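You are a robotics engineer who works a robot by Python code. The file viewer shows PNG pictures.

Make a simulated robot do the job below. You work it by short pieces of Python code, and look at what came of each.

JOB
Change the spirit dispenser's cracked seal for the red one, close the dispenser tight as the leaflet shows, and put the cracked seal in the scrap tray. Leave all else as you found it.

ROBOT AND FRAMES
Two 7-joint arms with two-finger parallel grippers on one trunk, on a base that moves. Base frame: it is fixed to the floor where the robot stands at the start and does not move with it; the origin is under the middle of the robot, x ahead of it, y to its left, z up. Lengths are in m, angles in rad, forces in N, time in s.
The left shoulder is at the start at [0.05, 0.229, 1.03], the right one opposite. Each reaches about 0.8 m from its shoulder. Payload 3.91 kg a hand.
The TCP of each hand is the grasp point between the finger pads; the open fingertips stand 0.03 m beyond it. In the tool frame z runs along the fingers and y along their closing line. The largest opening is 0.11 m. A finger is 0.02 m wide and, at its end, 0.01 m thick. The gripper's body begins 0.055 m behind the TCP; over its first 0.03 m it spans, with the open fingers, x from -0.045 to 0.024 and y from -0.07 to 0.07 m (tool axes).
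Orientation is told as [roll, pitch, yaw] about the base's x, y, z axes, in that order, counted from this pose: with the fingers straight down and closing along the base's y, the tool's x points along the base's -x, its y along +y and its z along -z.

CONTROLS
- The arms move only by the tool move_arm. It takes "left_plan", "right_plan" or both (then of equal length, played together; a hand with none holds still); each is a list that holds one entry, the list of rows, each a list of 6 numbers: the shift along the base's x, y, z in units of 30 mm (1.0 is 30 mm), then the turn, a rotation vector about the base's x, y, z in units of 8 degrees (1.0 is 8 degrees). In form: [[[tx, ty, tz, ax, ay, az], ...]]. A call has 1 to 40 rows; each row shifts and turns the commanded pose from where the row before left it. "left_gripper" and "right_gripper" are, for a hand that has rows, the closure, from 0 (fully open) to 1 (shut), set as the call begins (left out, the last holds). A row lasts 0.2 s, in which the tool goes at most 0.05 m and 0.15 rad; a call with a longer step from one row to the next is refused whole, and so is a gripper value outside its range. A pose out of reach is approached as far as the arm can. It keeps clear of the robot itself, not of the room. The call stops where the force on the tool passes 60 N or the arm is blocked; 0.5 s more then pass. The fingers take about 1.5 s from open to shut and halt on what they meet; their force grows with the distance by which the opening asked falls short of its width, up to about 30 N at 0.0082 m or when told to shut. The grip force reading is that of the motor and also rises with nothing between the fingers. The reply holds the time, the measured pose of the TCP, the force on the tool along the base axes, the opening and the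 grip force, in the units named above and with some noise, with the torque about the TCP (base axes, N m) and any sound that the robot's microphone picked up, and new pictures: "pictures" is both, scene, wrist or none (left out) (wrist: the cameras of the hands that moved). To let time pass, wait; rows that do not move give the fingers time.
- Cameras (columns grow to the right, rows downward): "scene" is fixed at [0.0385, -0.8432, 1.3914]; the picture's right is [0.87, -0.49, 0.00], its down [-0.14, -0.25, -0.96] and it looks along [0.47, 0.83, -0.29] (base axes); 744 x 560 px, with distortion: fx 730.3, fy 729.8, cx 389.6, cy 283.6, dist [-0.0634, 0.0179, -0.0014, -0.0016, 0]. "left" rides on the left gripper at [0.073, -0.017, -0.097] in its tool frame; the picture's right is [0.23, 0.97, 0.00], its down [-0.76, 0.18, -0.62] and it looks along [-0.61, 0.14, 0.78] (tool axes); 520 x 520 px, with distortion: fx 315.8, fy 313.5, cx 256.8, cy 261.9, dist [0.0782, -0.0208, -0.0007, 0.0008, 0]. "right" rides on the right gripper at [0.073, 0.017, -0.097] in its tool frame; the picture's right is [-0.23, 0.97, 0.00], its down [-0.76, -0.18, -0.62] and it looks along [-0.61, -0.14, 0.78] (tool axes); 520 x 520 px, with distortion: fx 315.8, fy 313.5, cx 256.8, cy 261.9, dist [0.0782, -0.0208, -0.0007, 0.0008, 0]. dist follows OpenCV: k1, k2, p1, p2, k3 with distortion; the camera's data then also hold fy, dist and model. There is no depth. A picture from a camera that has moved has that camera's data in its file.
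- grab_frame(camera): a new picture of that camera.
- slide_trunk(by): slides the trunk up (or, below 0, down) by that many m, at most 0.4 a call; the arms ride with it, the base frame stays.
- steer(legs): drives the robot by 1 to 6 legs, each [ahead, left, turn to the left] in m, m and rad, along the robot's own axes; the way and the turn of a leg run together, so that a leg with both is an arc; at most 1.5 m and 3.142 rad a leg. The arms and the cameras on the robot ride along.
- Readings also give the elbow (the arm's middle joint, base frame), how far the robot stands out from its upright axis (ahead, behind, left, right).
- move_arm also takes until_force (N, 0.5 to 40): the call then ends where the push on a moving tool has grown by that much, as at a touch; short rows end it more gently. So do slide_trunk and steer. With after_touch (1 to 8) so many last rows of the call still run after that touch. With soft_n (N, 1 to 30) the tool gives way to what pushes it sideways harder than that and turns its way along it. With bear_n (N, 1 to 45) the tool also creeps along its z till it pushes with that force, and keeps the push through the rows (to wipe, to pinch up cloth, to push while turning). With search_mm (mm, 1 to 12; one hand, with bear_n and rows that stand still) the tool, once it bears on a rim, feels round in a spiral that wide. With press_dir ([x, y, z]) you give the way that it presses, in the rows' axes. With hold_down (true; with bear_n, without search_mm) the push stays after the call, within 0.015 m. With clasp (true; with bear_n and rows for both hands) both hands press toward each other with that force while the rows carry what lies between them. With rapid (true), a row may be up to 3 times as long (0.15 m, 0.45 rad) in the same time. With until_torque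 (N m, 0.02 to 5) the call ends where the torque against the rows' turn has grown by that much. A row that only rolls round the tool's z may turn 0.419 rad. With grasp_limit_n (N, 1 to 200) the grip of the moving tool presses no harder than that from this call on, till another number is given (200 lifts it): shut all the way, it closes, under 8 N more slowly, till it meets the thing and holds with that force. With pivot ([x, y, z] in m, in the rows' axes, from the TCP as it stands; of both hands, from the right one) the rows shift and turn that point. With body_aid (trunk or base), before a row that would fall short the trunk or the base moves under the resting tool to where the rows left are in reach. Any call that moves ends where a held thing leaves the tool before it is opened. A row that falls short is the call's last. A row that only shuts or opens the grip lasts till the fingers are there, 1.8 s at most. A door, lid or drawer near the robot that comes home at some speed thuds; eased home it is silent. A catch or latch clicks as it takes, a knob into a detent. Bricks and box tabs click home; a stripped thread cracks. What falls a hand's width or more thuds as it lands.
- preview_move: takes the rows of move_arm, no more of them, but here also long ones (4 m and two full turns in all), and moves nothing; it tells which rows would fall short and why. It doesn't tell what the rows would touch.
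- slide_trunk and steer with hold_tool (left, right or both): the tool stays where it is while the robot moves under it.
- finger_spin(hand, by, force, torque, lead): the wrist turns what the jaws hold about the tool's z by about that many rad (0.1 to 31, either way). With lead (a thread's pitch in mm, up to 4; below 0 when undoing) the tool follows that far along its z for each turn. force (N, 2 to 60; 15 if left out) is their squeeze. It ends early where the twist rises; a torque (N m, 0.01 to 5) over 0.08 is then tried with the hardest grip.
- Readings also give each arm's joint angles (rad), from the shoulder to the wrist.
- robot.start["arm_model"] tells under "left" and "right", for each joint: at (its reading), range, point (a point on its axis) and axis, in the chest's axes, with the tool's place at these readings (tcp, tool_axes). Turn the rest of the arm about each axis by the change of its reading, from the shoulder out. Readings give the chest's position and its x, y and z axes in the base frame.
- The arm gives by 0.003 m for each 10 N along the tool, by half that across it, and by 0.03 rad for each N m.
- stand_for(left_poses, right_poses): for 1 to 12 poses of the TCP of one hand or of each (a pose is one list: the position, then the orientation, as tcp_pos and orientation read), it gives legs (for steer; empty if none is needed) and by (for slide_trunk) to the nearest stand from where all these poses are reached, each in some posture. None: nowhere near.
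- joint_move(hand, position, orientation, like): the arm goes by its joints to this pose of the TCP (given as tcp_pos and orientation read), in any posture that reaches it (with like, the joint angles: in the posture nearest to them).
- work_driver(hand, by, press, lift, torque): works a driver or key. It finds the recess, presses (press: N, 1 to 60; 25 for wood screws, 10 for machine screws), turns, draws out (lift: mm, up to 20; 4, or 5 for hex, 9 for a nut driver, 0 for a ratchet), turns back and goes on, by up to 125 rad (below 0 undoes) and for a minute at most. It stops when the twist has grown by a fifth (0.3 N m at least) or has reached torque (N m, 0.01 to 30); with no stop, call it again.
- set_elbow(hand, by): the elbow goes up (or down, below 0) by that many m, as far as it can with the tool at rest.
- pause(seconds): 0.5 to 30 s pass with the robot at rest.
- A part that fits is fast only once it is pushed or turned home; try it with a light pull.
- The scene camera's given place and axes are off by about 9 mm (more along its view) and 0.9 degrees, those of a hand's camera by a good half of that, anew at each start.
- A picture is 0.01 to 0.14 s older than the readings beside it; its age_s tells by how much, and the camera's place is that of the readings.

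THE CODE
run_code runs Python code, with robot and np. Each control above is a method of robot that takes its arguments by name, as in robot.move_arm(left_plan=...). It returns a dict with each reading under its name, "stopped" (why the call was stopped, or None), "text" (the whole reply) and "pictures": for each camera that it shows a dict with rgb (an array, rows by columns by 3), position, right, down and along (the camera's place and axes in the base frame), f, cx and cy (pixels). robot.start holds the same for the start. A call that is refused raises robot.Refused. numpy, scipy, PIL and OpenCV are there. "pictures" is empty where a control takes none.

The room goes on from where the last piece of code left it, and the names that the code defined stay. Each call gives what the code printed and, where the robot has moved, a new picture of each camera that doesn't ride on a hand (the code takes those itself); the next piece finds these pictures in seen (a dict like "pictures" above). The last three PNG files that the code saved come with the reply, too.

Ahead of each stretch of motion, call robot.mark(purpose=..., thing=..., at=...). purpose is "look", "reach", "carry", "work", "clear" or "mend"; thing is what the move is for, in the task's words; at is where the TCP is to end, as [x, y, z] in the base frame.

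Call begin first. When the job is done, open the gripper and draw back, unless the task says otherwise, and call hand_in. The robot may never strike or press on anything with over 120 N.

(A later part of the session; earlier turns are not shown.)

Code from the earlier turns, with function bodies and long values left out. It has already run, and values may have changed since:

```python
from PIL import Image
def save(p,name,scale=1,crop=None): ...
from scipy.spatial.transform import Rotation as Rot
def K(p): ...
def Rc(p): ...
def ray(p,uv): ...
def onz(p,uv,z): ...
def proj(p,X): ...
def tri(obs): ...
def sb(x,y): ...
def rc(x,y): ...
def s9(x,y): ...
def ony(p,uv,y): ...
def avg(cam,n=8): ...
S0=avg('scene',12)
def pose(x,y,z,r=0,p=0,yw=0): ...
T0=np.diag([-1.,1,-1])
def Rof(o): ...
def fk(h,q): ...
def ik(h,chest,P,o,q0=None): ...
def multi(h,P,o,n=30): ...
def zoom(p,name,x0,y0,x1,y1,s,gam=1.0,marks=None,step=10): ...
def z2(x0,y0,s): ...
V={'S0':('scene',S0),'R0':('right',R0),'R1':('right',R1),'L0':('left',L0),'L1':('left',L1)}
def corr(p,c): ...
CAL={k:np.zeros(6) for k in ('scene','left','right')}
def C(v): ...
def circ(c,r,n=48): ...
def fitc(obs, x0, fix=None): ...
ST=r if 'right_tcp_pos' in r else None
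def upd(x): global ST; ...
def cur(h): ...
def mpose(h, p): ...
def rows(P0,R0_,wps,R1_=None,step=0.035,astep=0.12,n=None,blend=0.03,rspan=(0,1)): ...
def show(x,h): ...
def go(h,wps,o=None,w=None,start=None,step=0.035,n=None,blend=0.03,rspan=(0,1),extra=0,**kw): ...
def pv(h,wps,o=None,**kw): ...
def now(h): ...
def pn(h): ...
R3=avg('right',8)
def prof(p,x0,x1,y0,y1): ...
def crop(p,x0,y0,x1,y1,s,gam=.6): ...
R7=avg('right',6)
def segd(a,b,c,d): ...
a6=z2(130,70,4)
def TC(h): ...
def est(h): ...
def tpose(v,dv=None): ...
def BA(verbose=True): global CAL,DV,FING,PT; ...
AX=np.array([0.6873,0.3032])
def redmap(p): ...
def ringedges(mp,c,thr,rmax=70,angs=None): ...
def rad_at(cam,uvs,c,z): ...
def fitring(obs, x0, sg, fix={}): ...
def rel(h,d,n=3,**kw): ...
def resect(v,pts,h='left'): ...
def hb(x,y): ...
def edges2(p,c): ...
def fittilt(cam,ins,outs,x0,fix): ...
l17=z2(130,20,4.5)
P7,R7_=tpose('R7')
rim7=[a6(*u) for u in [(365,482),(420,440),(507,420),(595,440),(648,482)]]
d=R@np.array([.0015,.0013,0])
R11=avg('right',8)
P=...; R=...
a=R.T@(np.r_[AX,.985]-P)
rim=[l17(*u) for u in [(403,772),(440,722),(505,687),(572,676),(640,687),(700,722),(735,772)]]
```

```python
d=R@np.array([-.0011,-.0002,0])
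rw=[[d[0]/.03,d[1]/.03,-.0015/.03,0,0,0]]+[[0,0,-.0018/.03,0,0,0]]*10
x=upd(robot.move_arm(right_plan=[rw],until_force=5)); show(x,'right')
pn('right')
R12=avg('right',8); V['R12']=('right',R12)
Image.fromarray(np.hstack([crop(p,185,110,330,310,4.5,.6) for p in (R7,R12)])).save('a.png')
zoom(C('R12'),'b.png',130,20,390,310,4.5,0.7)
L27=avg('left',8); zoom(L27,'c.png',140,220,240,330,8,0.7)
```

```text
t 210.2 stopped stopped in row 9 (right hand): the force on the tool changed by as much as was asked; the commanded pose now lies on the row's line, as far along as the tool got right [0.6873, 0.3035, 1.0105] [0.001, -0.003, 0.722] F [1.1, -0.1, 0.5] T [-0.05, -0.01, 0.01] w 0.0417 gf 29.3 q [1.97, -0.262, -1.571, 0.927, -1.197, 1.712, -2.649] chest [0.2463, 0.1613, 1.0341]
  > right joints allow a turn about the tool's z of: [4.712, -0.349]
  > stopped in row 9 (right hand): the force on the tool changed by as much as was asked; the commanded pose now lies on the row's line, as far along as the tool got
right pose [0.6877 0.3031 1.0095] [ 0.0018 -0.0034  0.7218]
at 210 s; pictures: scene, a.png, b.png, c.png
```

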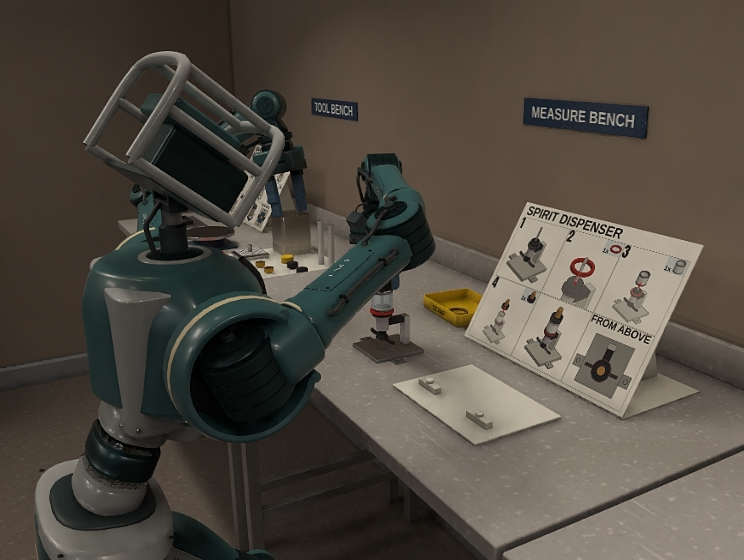

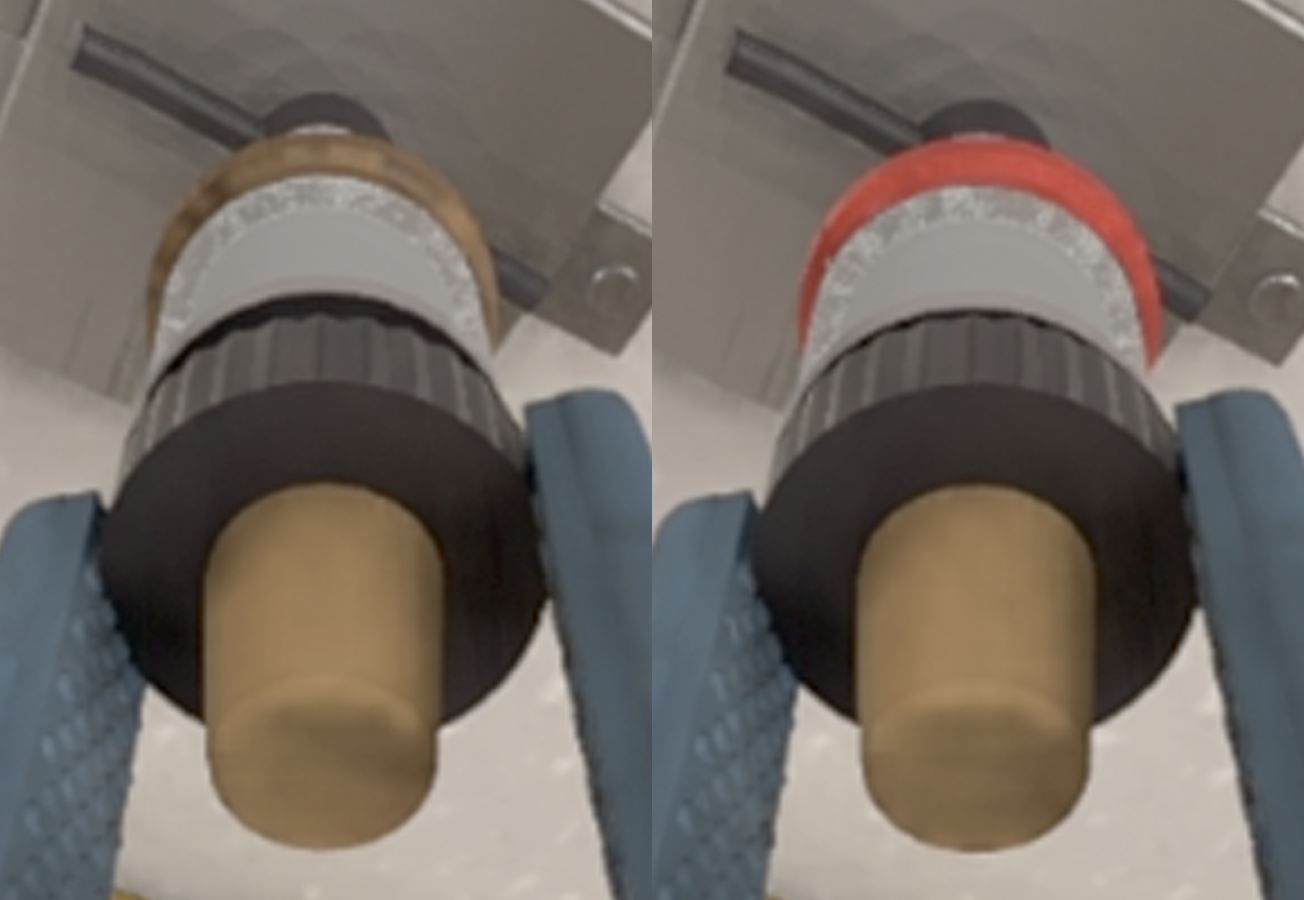

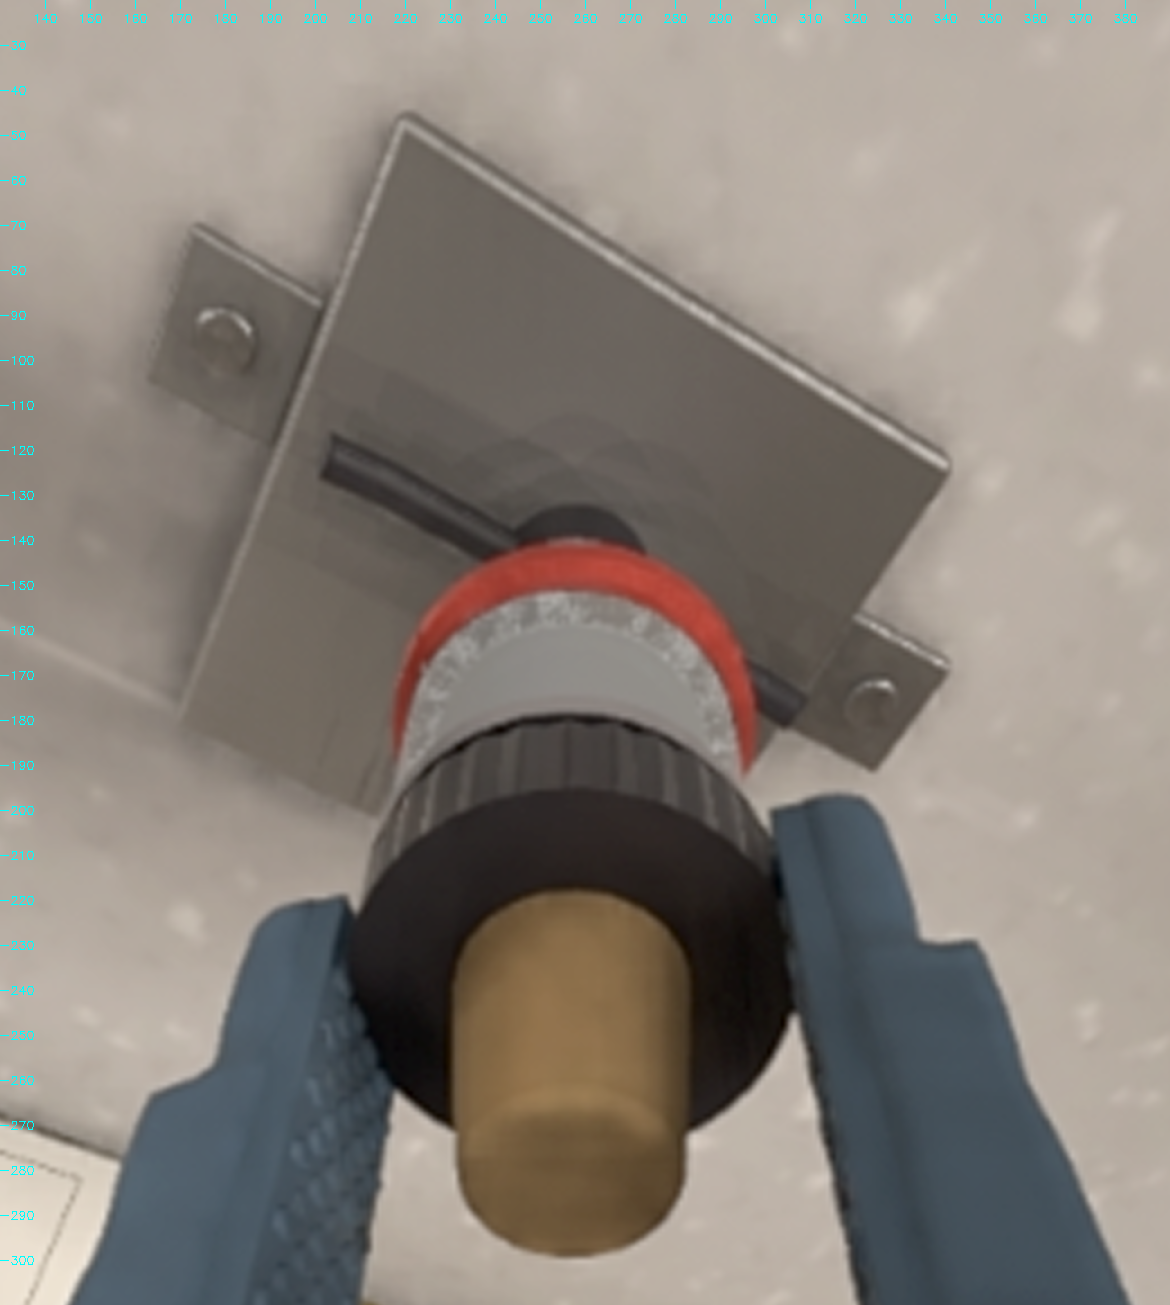

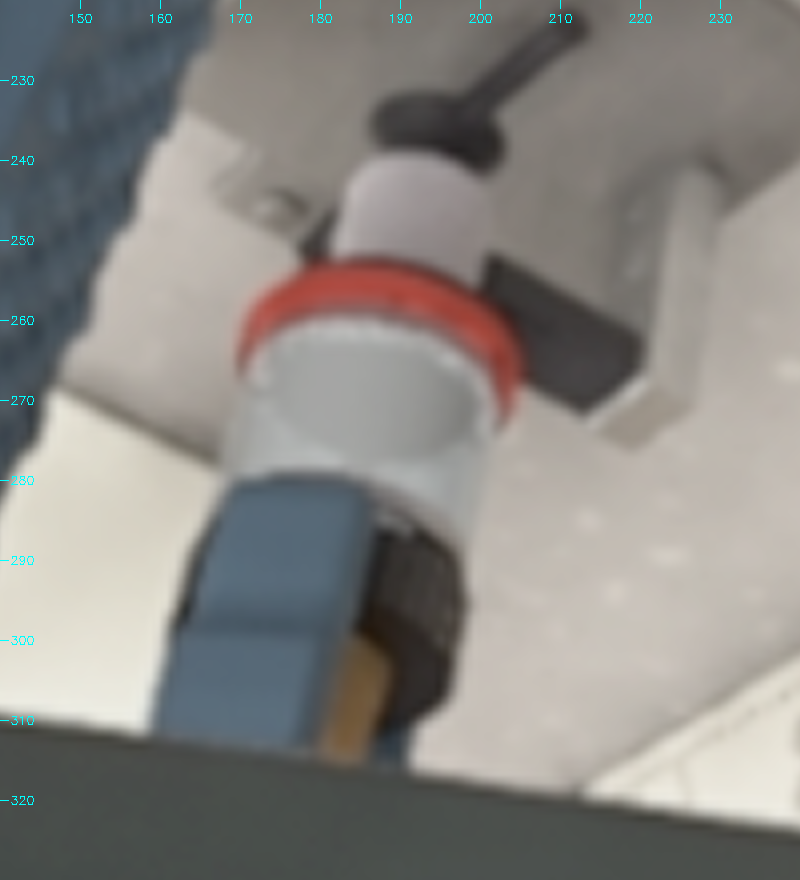

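```python
robot.mark(purpose='work',thing="spirit dispenser's cap",at=[*AX,1.006])
rw=[[0,0,0,0,0,-1.0]]*22
print(robot.preview_move(right_plan=[rw])['text'])
x=upd(robot.move_arm(right_plan=[rw],bear_n=3,until_torque=0.4)); show(x,'right')
pn('right')
R13=avg('right',6); V['R13']=('right',R13)
Image.fromarray(np.hstack([crop(p,185,110,330,310,4.5,.6) for p in (R12,R13)])).save('a.png')
```

```text
every row is in reach
t 215.1 stopped None right [0.6869, 0.3024, 1.0094] [0.0, -0.006, -2.353] F [-0.8, -3.2, 3.9] T [-0.02, 0.01, 0.03] w 0.0417 gf 29.8 q [2.11, -0.283, -1.813, 0.923, -0.925, 1.599, 0.358] chest [0.246, 0.161, 1.0341]
  > right joints allow a turn about the tool's z of: [2.094, -3.316]
right pose [0.686  0.3034 1.0088] [ 0.0027 -0.0021 -2.3534]
at 215 s; pictures: scene, a.png
```

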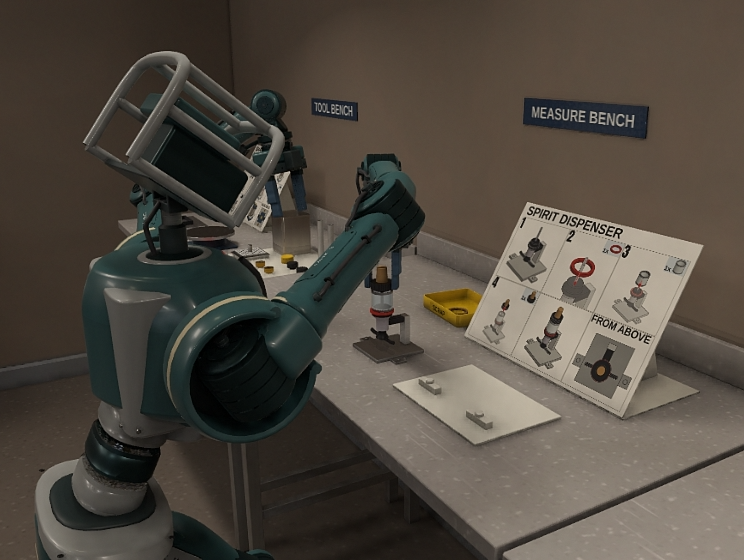

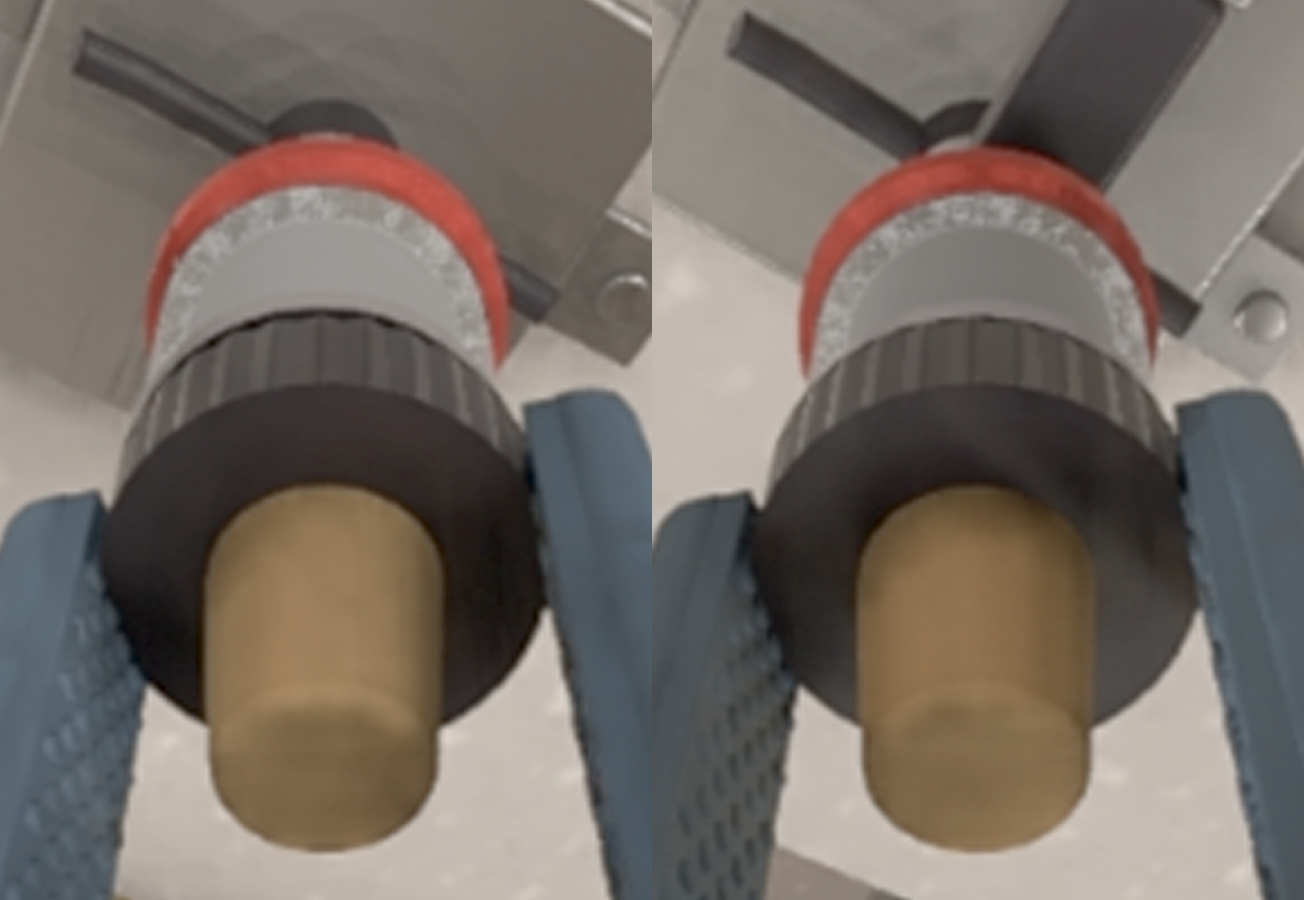

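```python
x=upd(robot.finger_spin(hand='right',by=28,force=20,lead=1)); show(x,'right')
pn('right')
R14=avg('right',6); V['R14']=('right',R14)
Image.fromarray(np.hstack([crop(p,185,110,330,310,4.5,.6) for p in (R3,R14)])).save('a.png')
S16=avg('scene',10); Image.fromarray(np.hstack([crop(p,362,262,405,325,14,.7) for p in (S0,S16)])).save('b.png')
```

```text
t 274.6 stopped None right [0.6873, 0.3042, 1.0063] [0.01, -0.013, 2.174] F [-0.2, 0.5, -0.6] T [-0.01, -0.04, 0.02] w 0.064 gf 0.3 q [2.023, -0.271, -1.677, 0.916, -1.072, 1.663, 2.15] chest [0.2463, 0.1613, 1.0341]
  > left_mean force: [0.15, 0.15, 0.11]
  > right_mean force: [0.08, -0.13, 0.08]
  > fingers rolled: 17.453
  > strokes: 7
right pose [0.6866 0.3061 1.0065] [ 0.0108 -0.0103  2.1766]
at 275 s; pictures: scene, a.png, b.png
```

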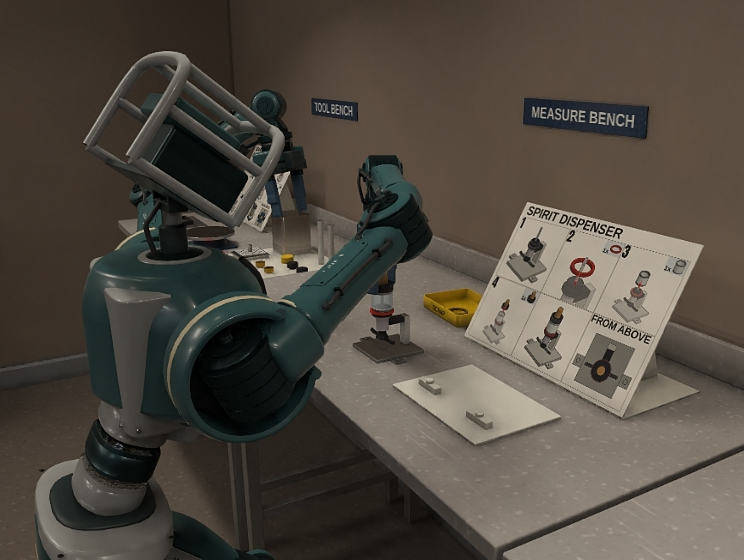

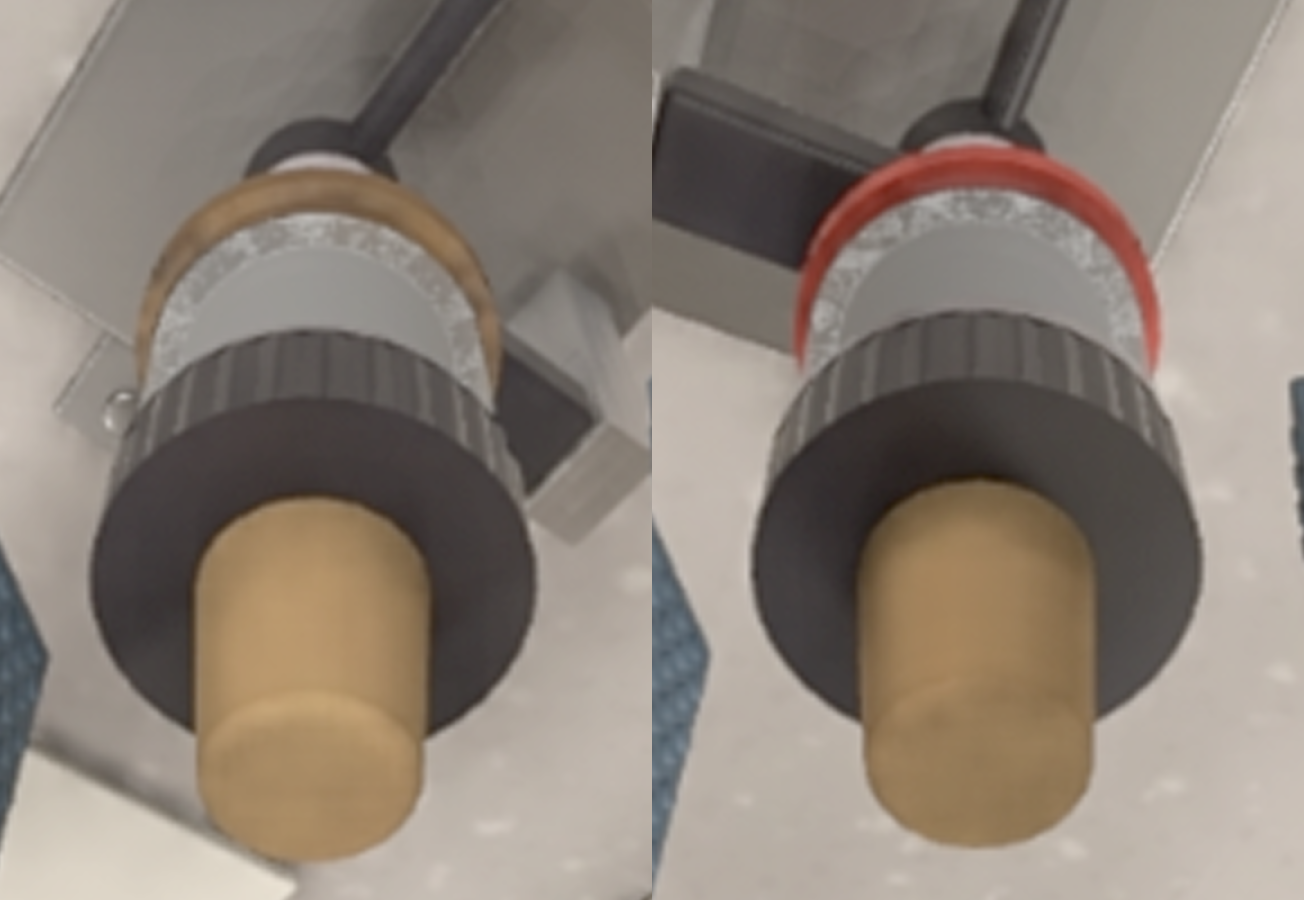

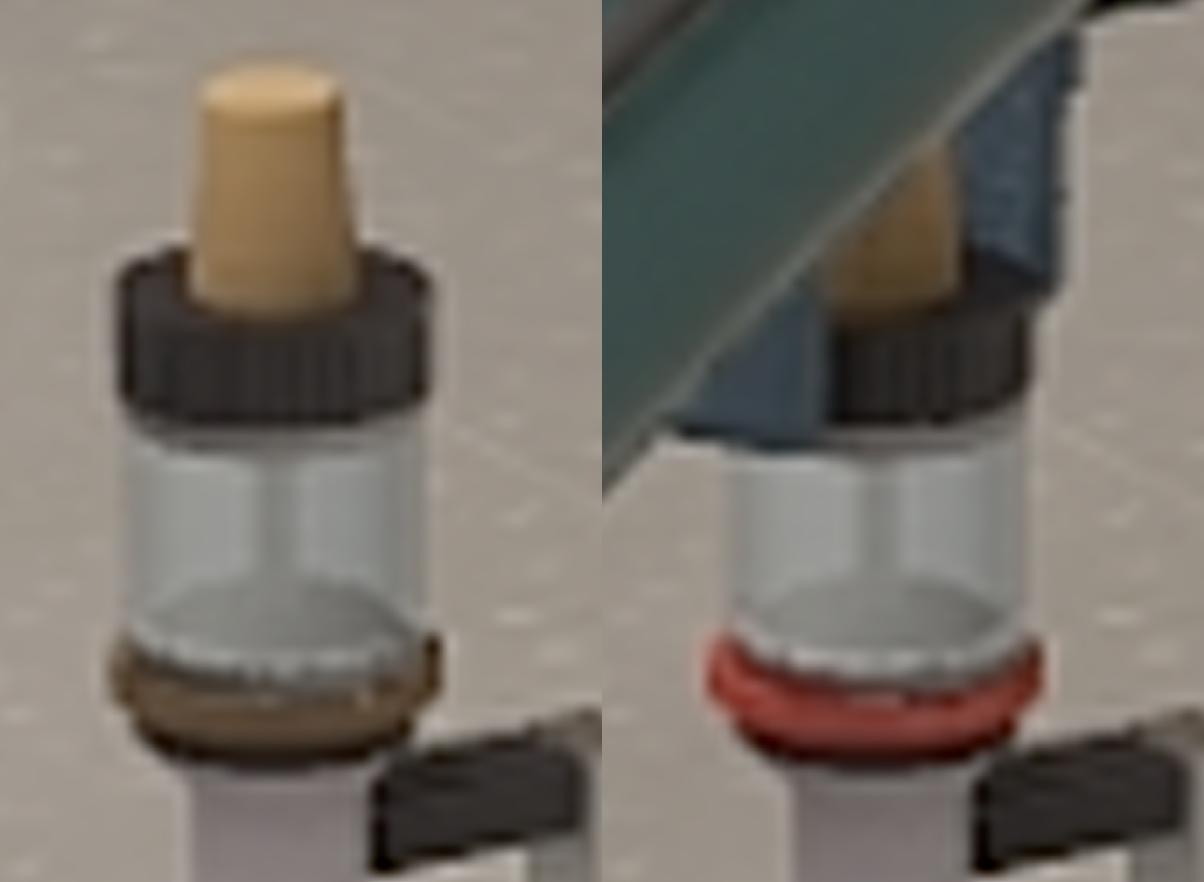

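```python
x=upd(robot.finger_spin(hand='right',by=9,force=20,lead=1)); show(x,'right')
pn('right')
R15=avg('right',6); V['R15']=('right',R15)
Image.fromarray(np.hstack([crop(p,165,110,350,310,4,.6) for p in (R3,R15)])).save('a.png')
S17=avg('scene',10); Image.fromarray(np.hstack([crop(p,362,262,405,325,14,.7) for p in (S0,S17)])).save('b.png')
```

```text
t 315.7 stopped it turns too hard, or the strokes slip, at about 0.56 N m right [0.6872, 0.303, 1.0058] [-0.002, 0.002, -1.055] F [0.0, -0.7, 0.9] T [0.02, -0.01, -0.02] w 0.064 gf 0.1 q [1.885, -0.265, -1.438, 0.934, -1.349, 1.785, -0.846] chest [0.2463, 0.1613, 1.0341]
  > left_mean force: [0.14, -0.11, 0.19]
  > right_mean force: [0.05, -0.05, -0.28]
  > fingers rolled: 5.306
  > strokes: 5
  > stopped: it turns too hard, or the strokes slip, at about 0.56 N m
right pose [0.6872 0.3033 1.0053] [-0.0009  0.0035 -1.0533]
at 316 s; pictures: scene, a.png, b.png
```

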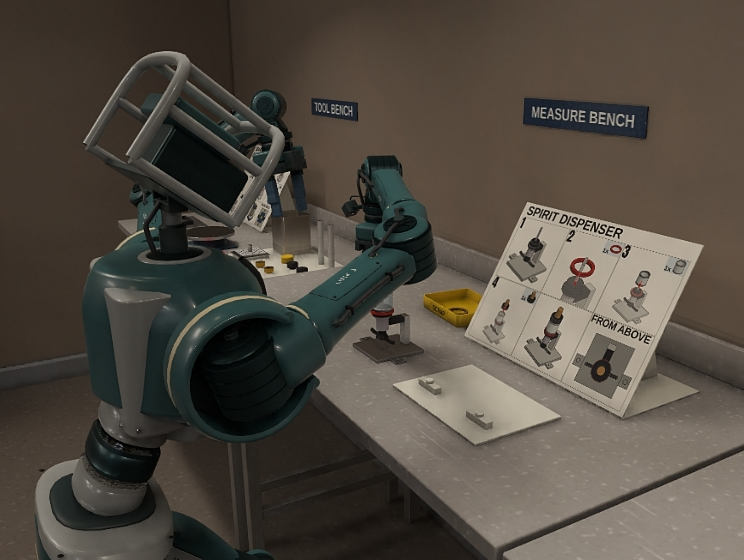

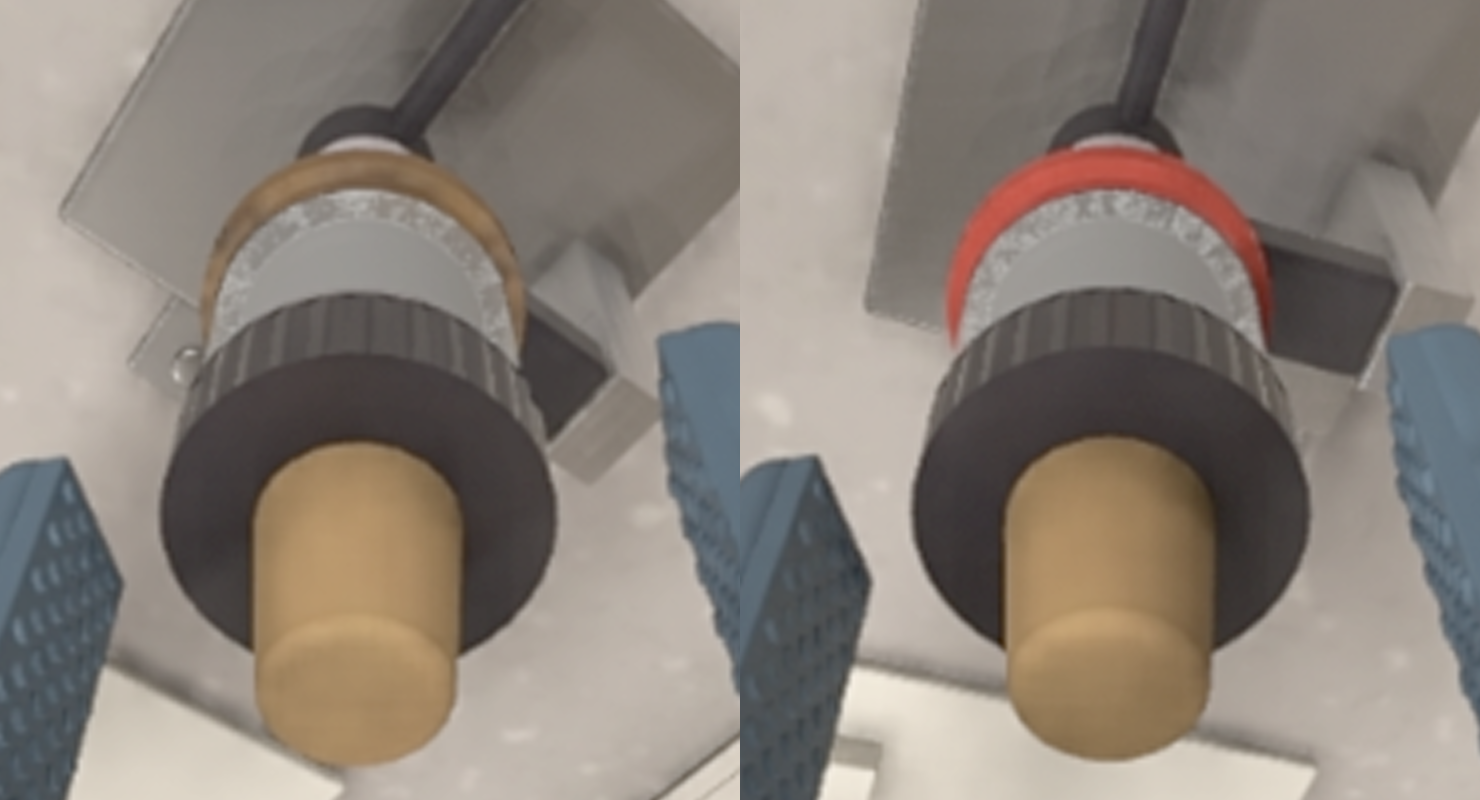

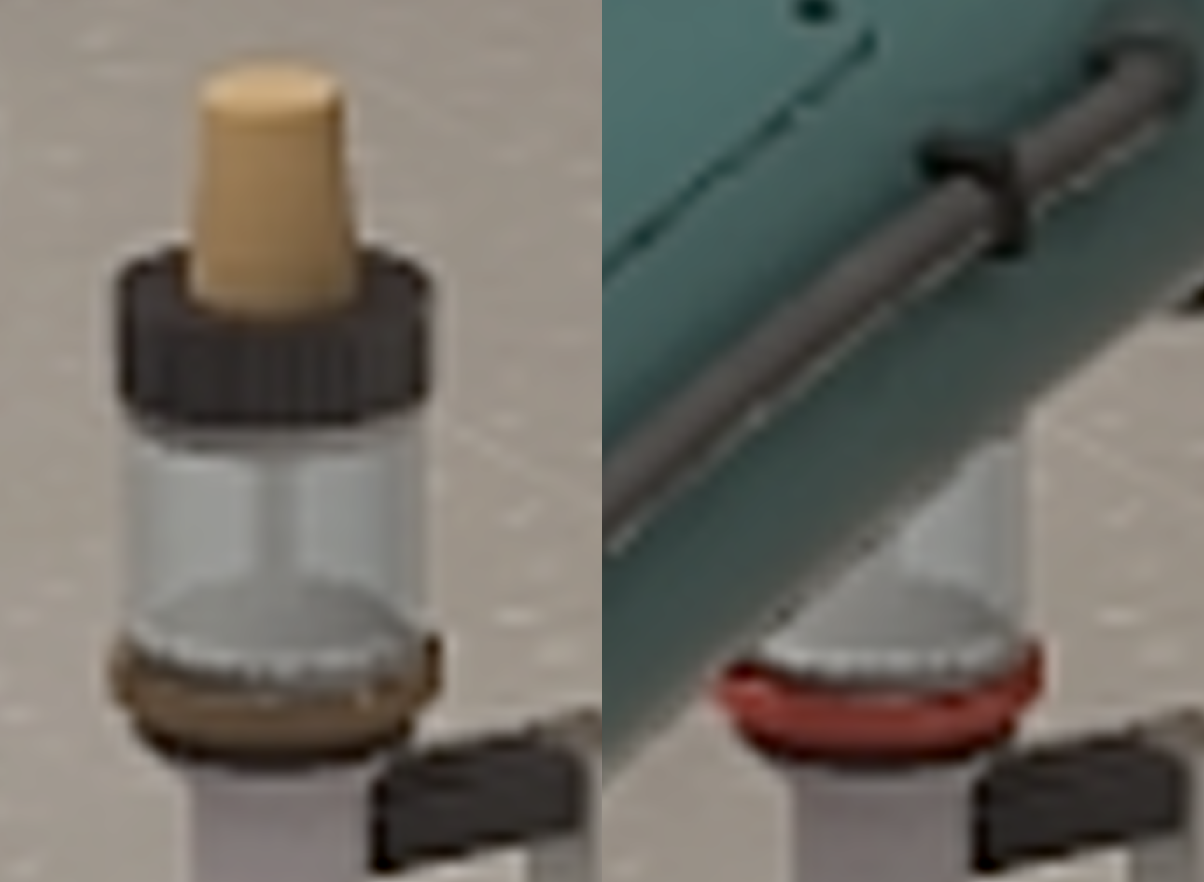

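```python
x=upd(robot.move_arm(right_plan=[[[0]*6]],right_gripper=1.0,grasp_limit_n=200)); show(x,'right')
R16=avg('right',6)
x=upd(robot.move_arm(right_plan=[[[0,0,0,0,0,-0.005/np.radians(8)]]*30],until_torque=0.6)); show(x,'right')
R17=avg('right',6)
Image.fromarray(np.vstack([crop(p,165,130,350,230,6,.6) for p in (R16,R17)])).save('a.png')
```

```text
t 317.2 stopped None right [0.6872, 0.303, 1.0058] [-0.002, 0.002, -1.055] F [0.8, -0.7, 0.5] T [0.0, 0.13, 0.05] w 0.0427 gf 30.1 q [1.885, -0.265, -1.438, 0.934, -1.349, 1.785, -0.846] chest [0.2463, 0.1613, 1.0341]
  > left_mean force: [-0.17, -0.03, 0.06]
  > right_mean force: [-0.05, 0.12, 0.07]
  > right joints allow a turn about the tool's z of: [4.014, -2.094]
t 323.7 stopped None right [0.6872, 0.303, 1.0056] [-0.003, 0.005, -1.196] F [-1.3, -2.5, 0.3] T [-0.04, 0.03, 0.24] w 0.0424 gf 28.2 q [1.887, -0.265, -1.443, 0.932, -1.34, 1.78, -0.705] chest [0.2458, 0.1611, 1.0347]
  > right joints allow a turn about the tool's z of: [3.84, -2.269]
at 324 s; pictures: scene, a.png
```

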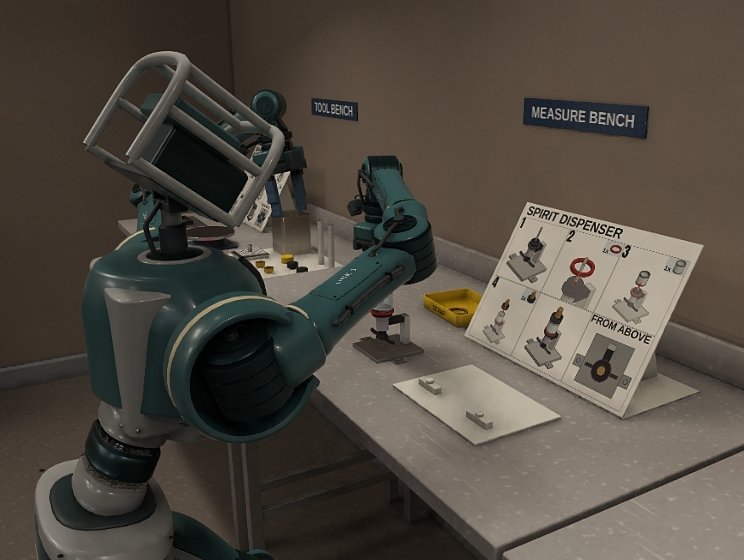

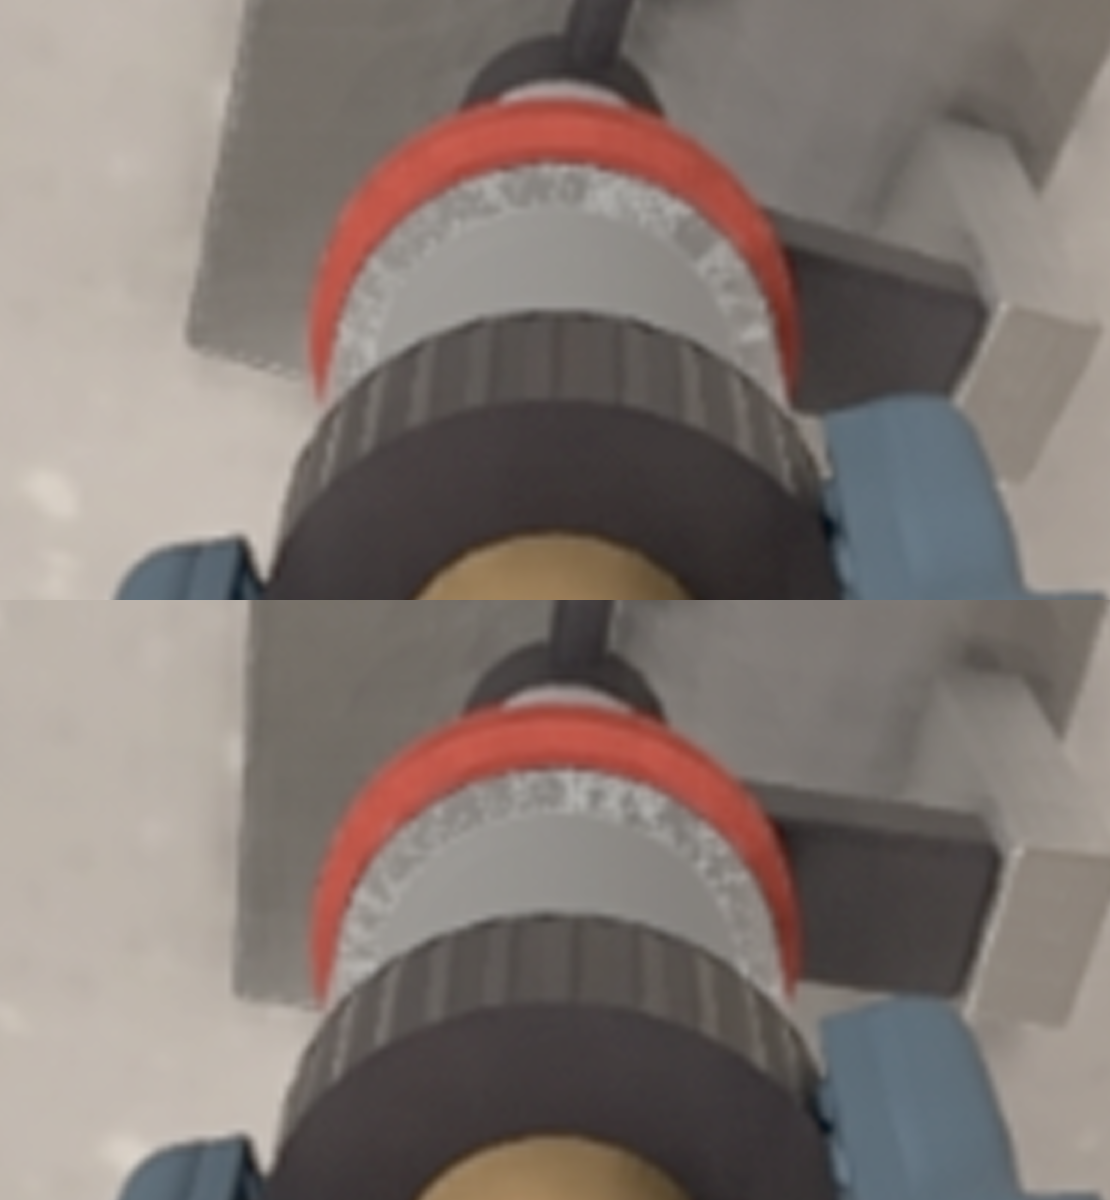

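```python
y0=ST['right_orientation'][2]
x=upd(robot.move_arm(right_plan=[[[0,0,0,0,0,-0.035/np.radians(8)]]*8],until_torque=0.45)); show(x,'right')
R18=avg('right',6)
print('turned',x['right_orientation'][2]-y0)
def ridge(p):
    # unwrap the cap's knurl in the world's azimuth
    cam=corr(p,CAL['right']); P,R=mpose('right',p); yaw=Rot.from_matrix(R@T0).as_euler('xyz')[2]
    return yaw
Image.fromarray(np.vstack([crop(p,165,135,350,205,6,.5) for p in (R16,R17,R18)])).save('a.png')
print([ridge(p) for p in (R16,R17,R18)])
```

```text
t 325.1 stopped stopped in row 5 (right hand): the torque grew by the amount asked; the commanded pose is now the measured one right [0.6873, 0.3034, 1.0066] [-0.001, 0.007, -1.318] F [-1.0, 1.0, 0.4] T [0.02, -0.27, -0.32] w 0.0419 gf 27.4 q [1.89, -0.262, -1.449, 0.937, -1.335, 1.773, -0.583] chest [0.2459, 0.1614, 1.0346]
  > right joints allow a turn about the tool's z of: [3.665, -2.269]
  > stopped in row 5 (right hand): the torque grew by the amount asked; the commanded pose is now the measured one
turned -0.12200000000000011
[np.float64(-1.0534149194982985), np.float64(-1.19827714341436), np.float64(-1.3166549695887726)]
at 325 s; pictures: scene, a.png
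```

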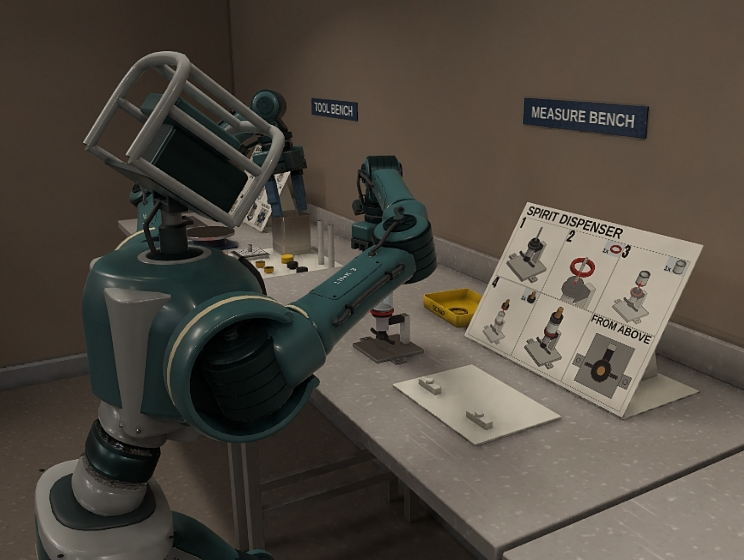

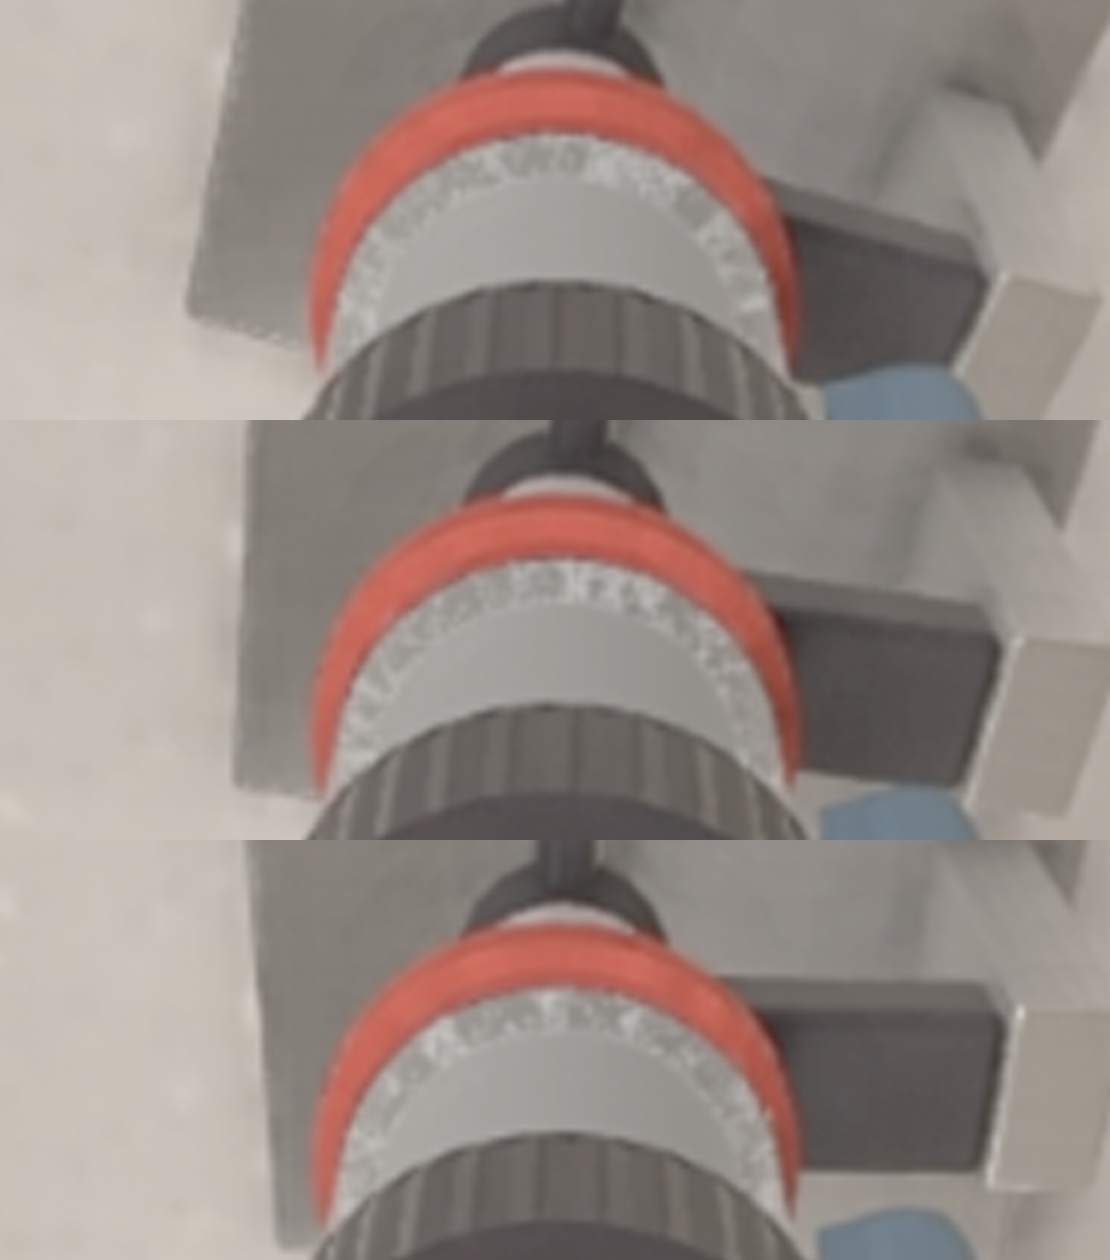

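```python
RP=(0.60,0.17,1.13)
robot.mark(purpose='clear',thing="spirit dispenser's cap",at=list(RP))
P,R=est('right')
rw=[[0]*6]*3+rows(P,R,[P+[0,0,.075],RP],Rof((0,0,0)),blend=.03,rspan=(.3,1))
print(robot.preview_move(right_plan=[rw])['text'],len(rw))
x=upd(robot.move_arm(right_plan=[rw],right_gripper=0.0)); show(x,'right')
R19=avg('right',8); save(R19,'a.png',2)
L28=avg('left',8); save(L28,'b.png',2)
S18=avg('scene',10); Image.fromarray(np.hstack([crop(p,345,255,490,400,6,.7) for p in (S0,S18)])).save('c.png')
```

```text
every row is in reach 24
t 331.2 stopped None right [0.6006, 0.169, 1.1293] [0.001, -0.003, 0.013] F [-0.7, 0.7, -1.0] T [-0.02, -0.03, 0.03] w 0.1098 gf 0.0 q [2.279, 0.201, -1.511, 1.47, -0.885, 1.81, -1.78] chest [0.2459, 0.1613, 1.0345]
  > right joints allow a turn about the tool's z of: [5.411, -1.222]
at 331 s; pictures: scene, a.png, b.png, c.png
```

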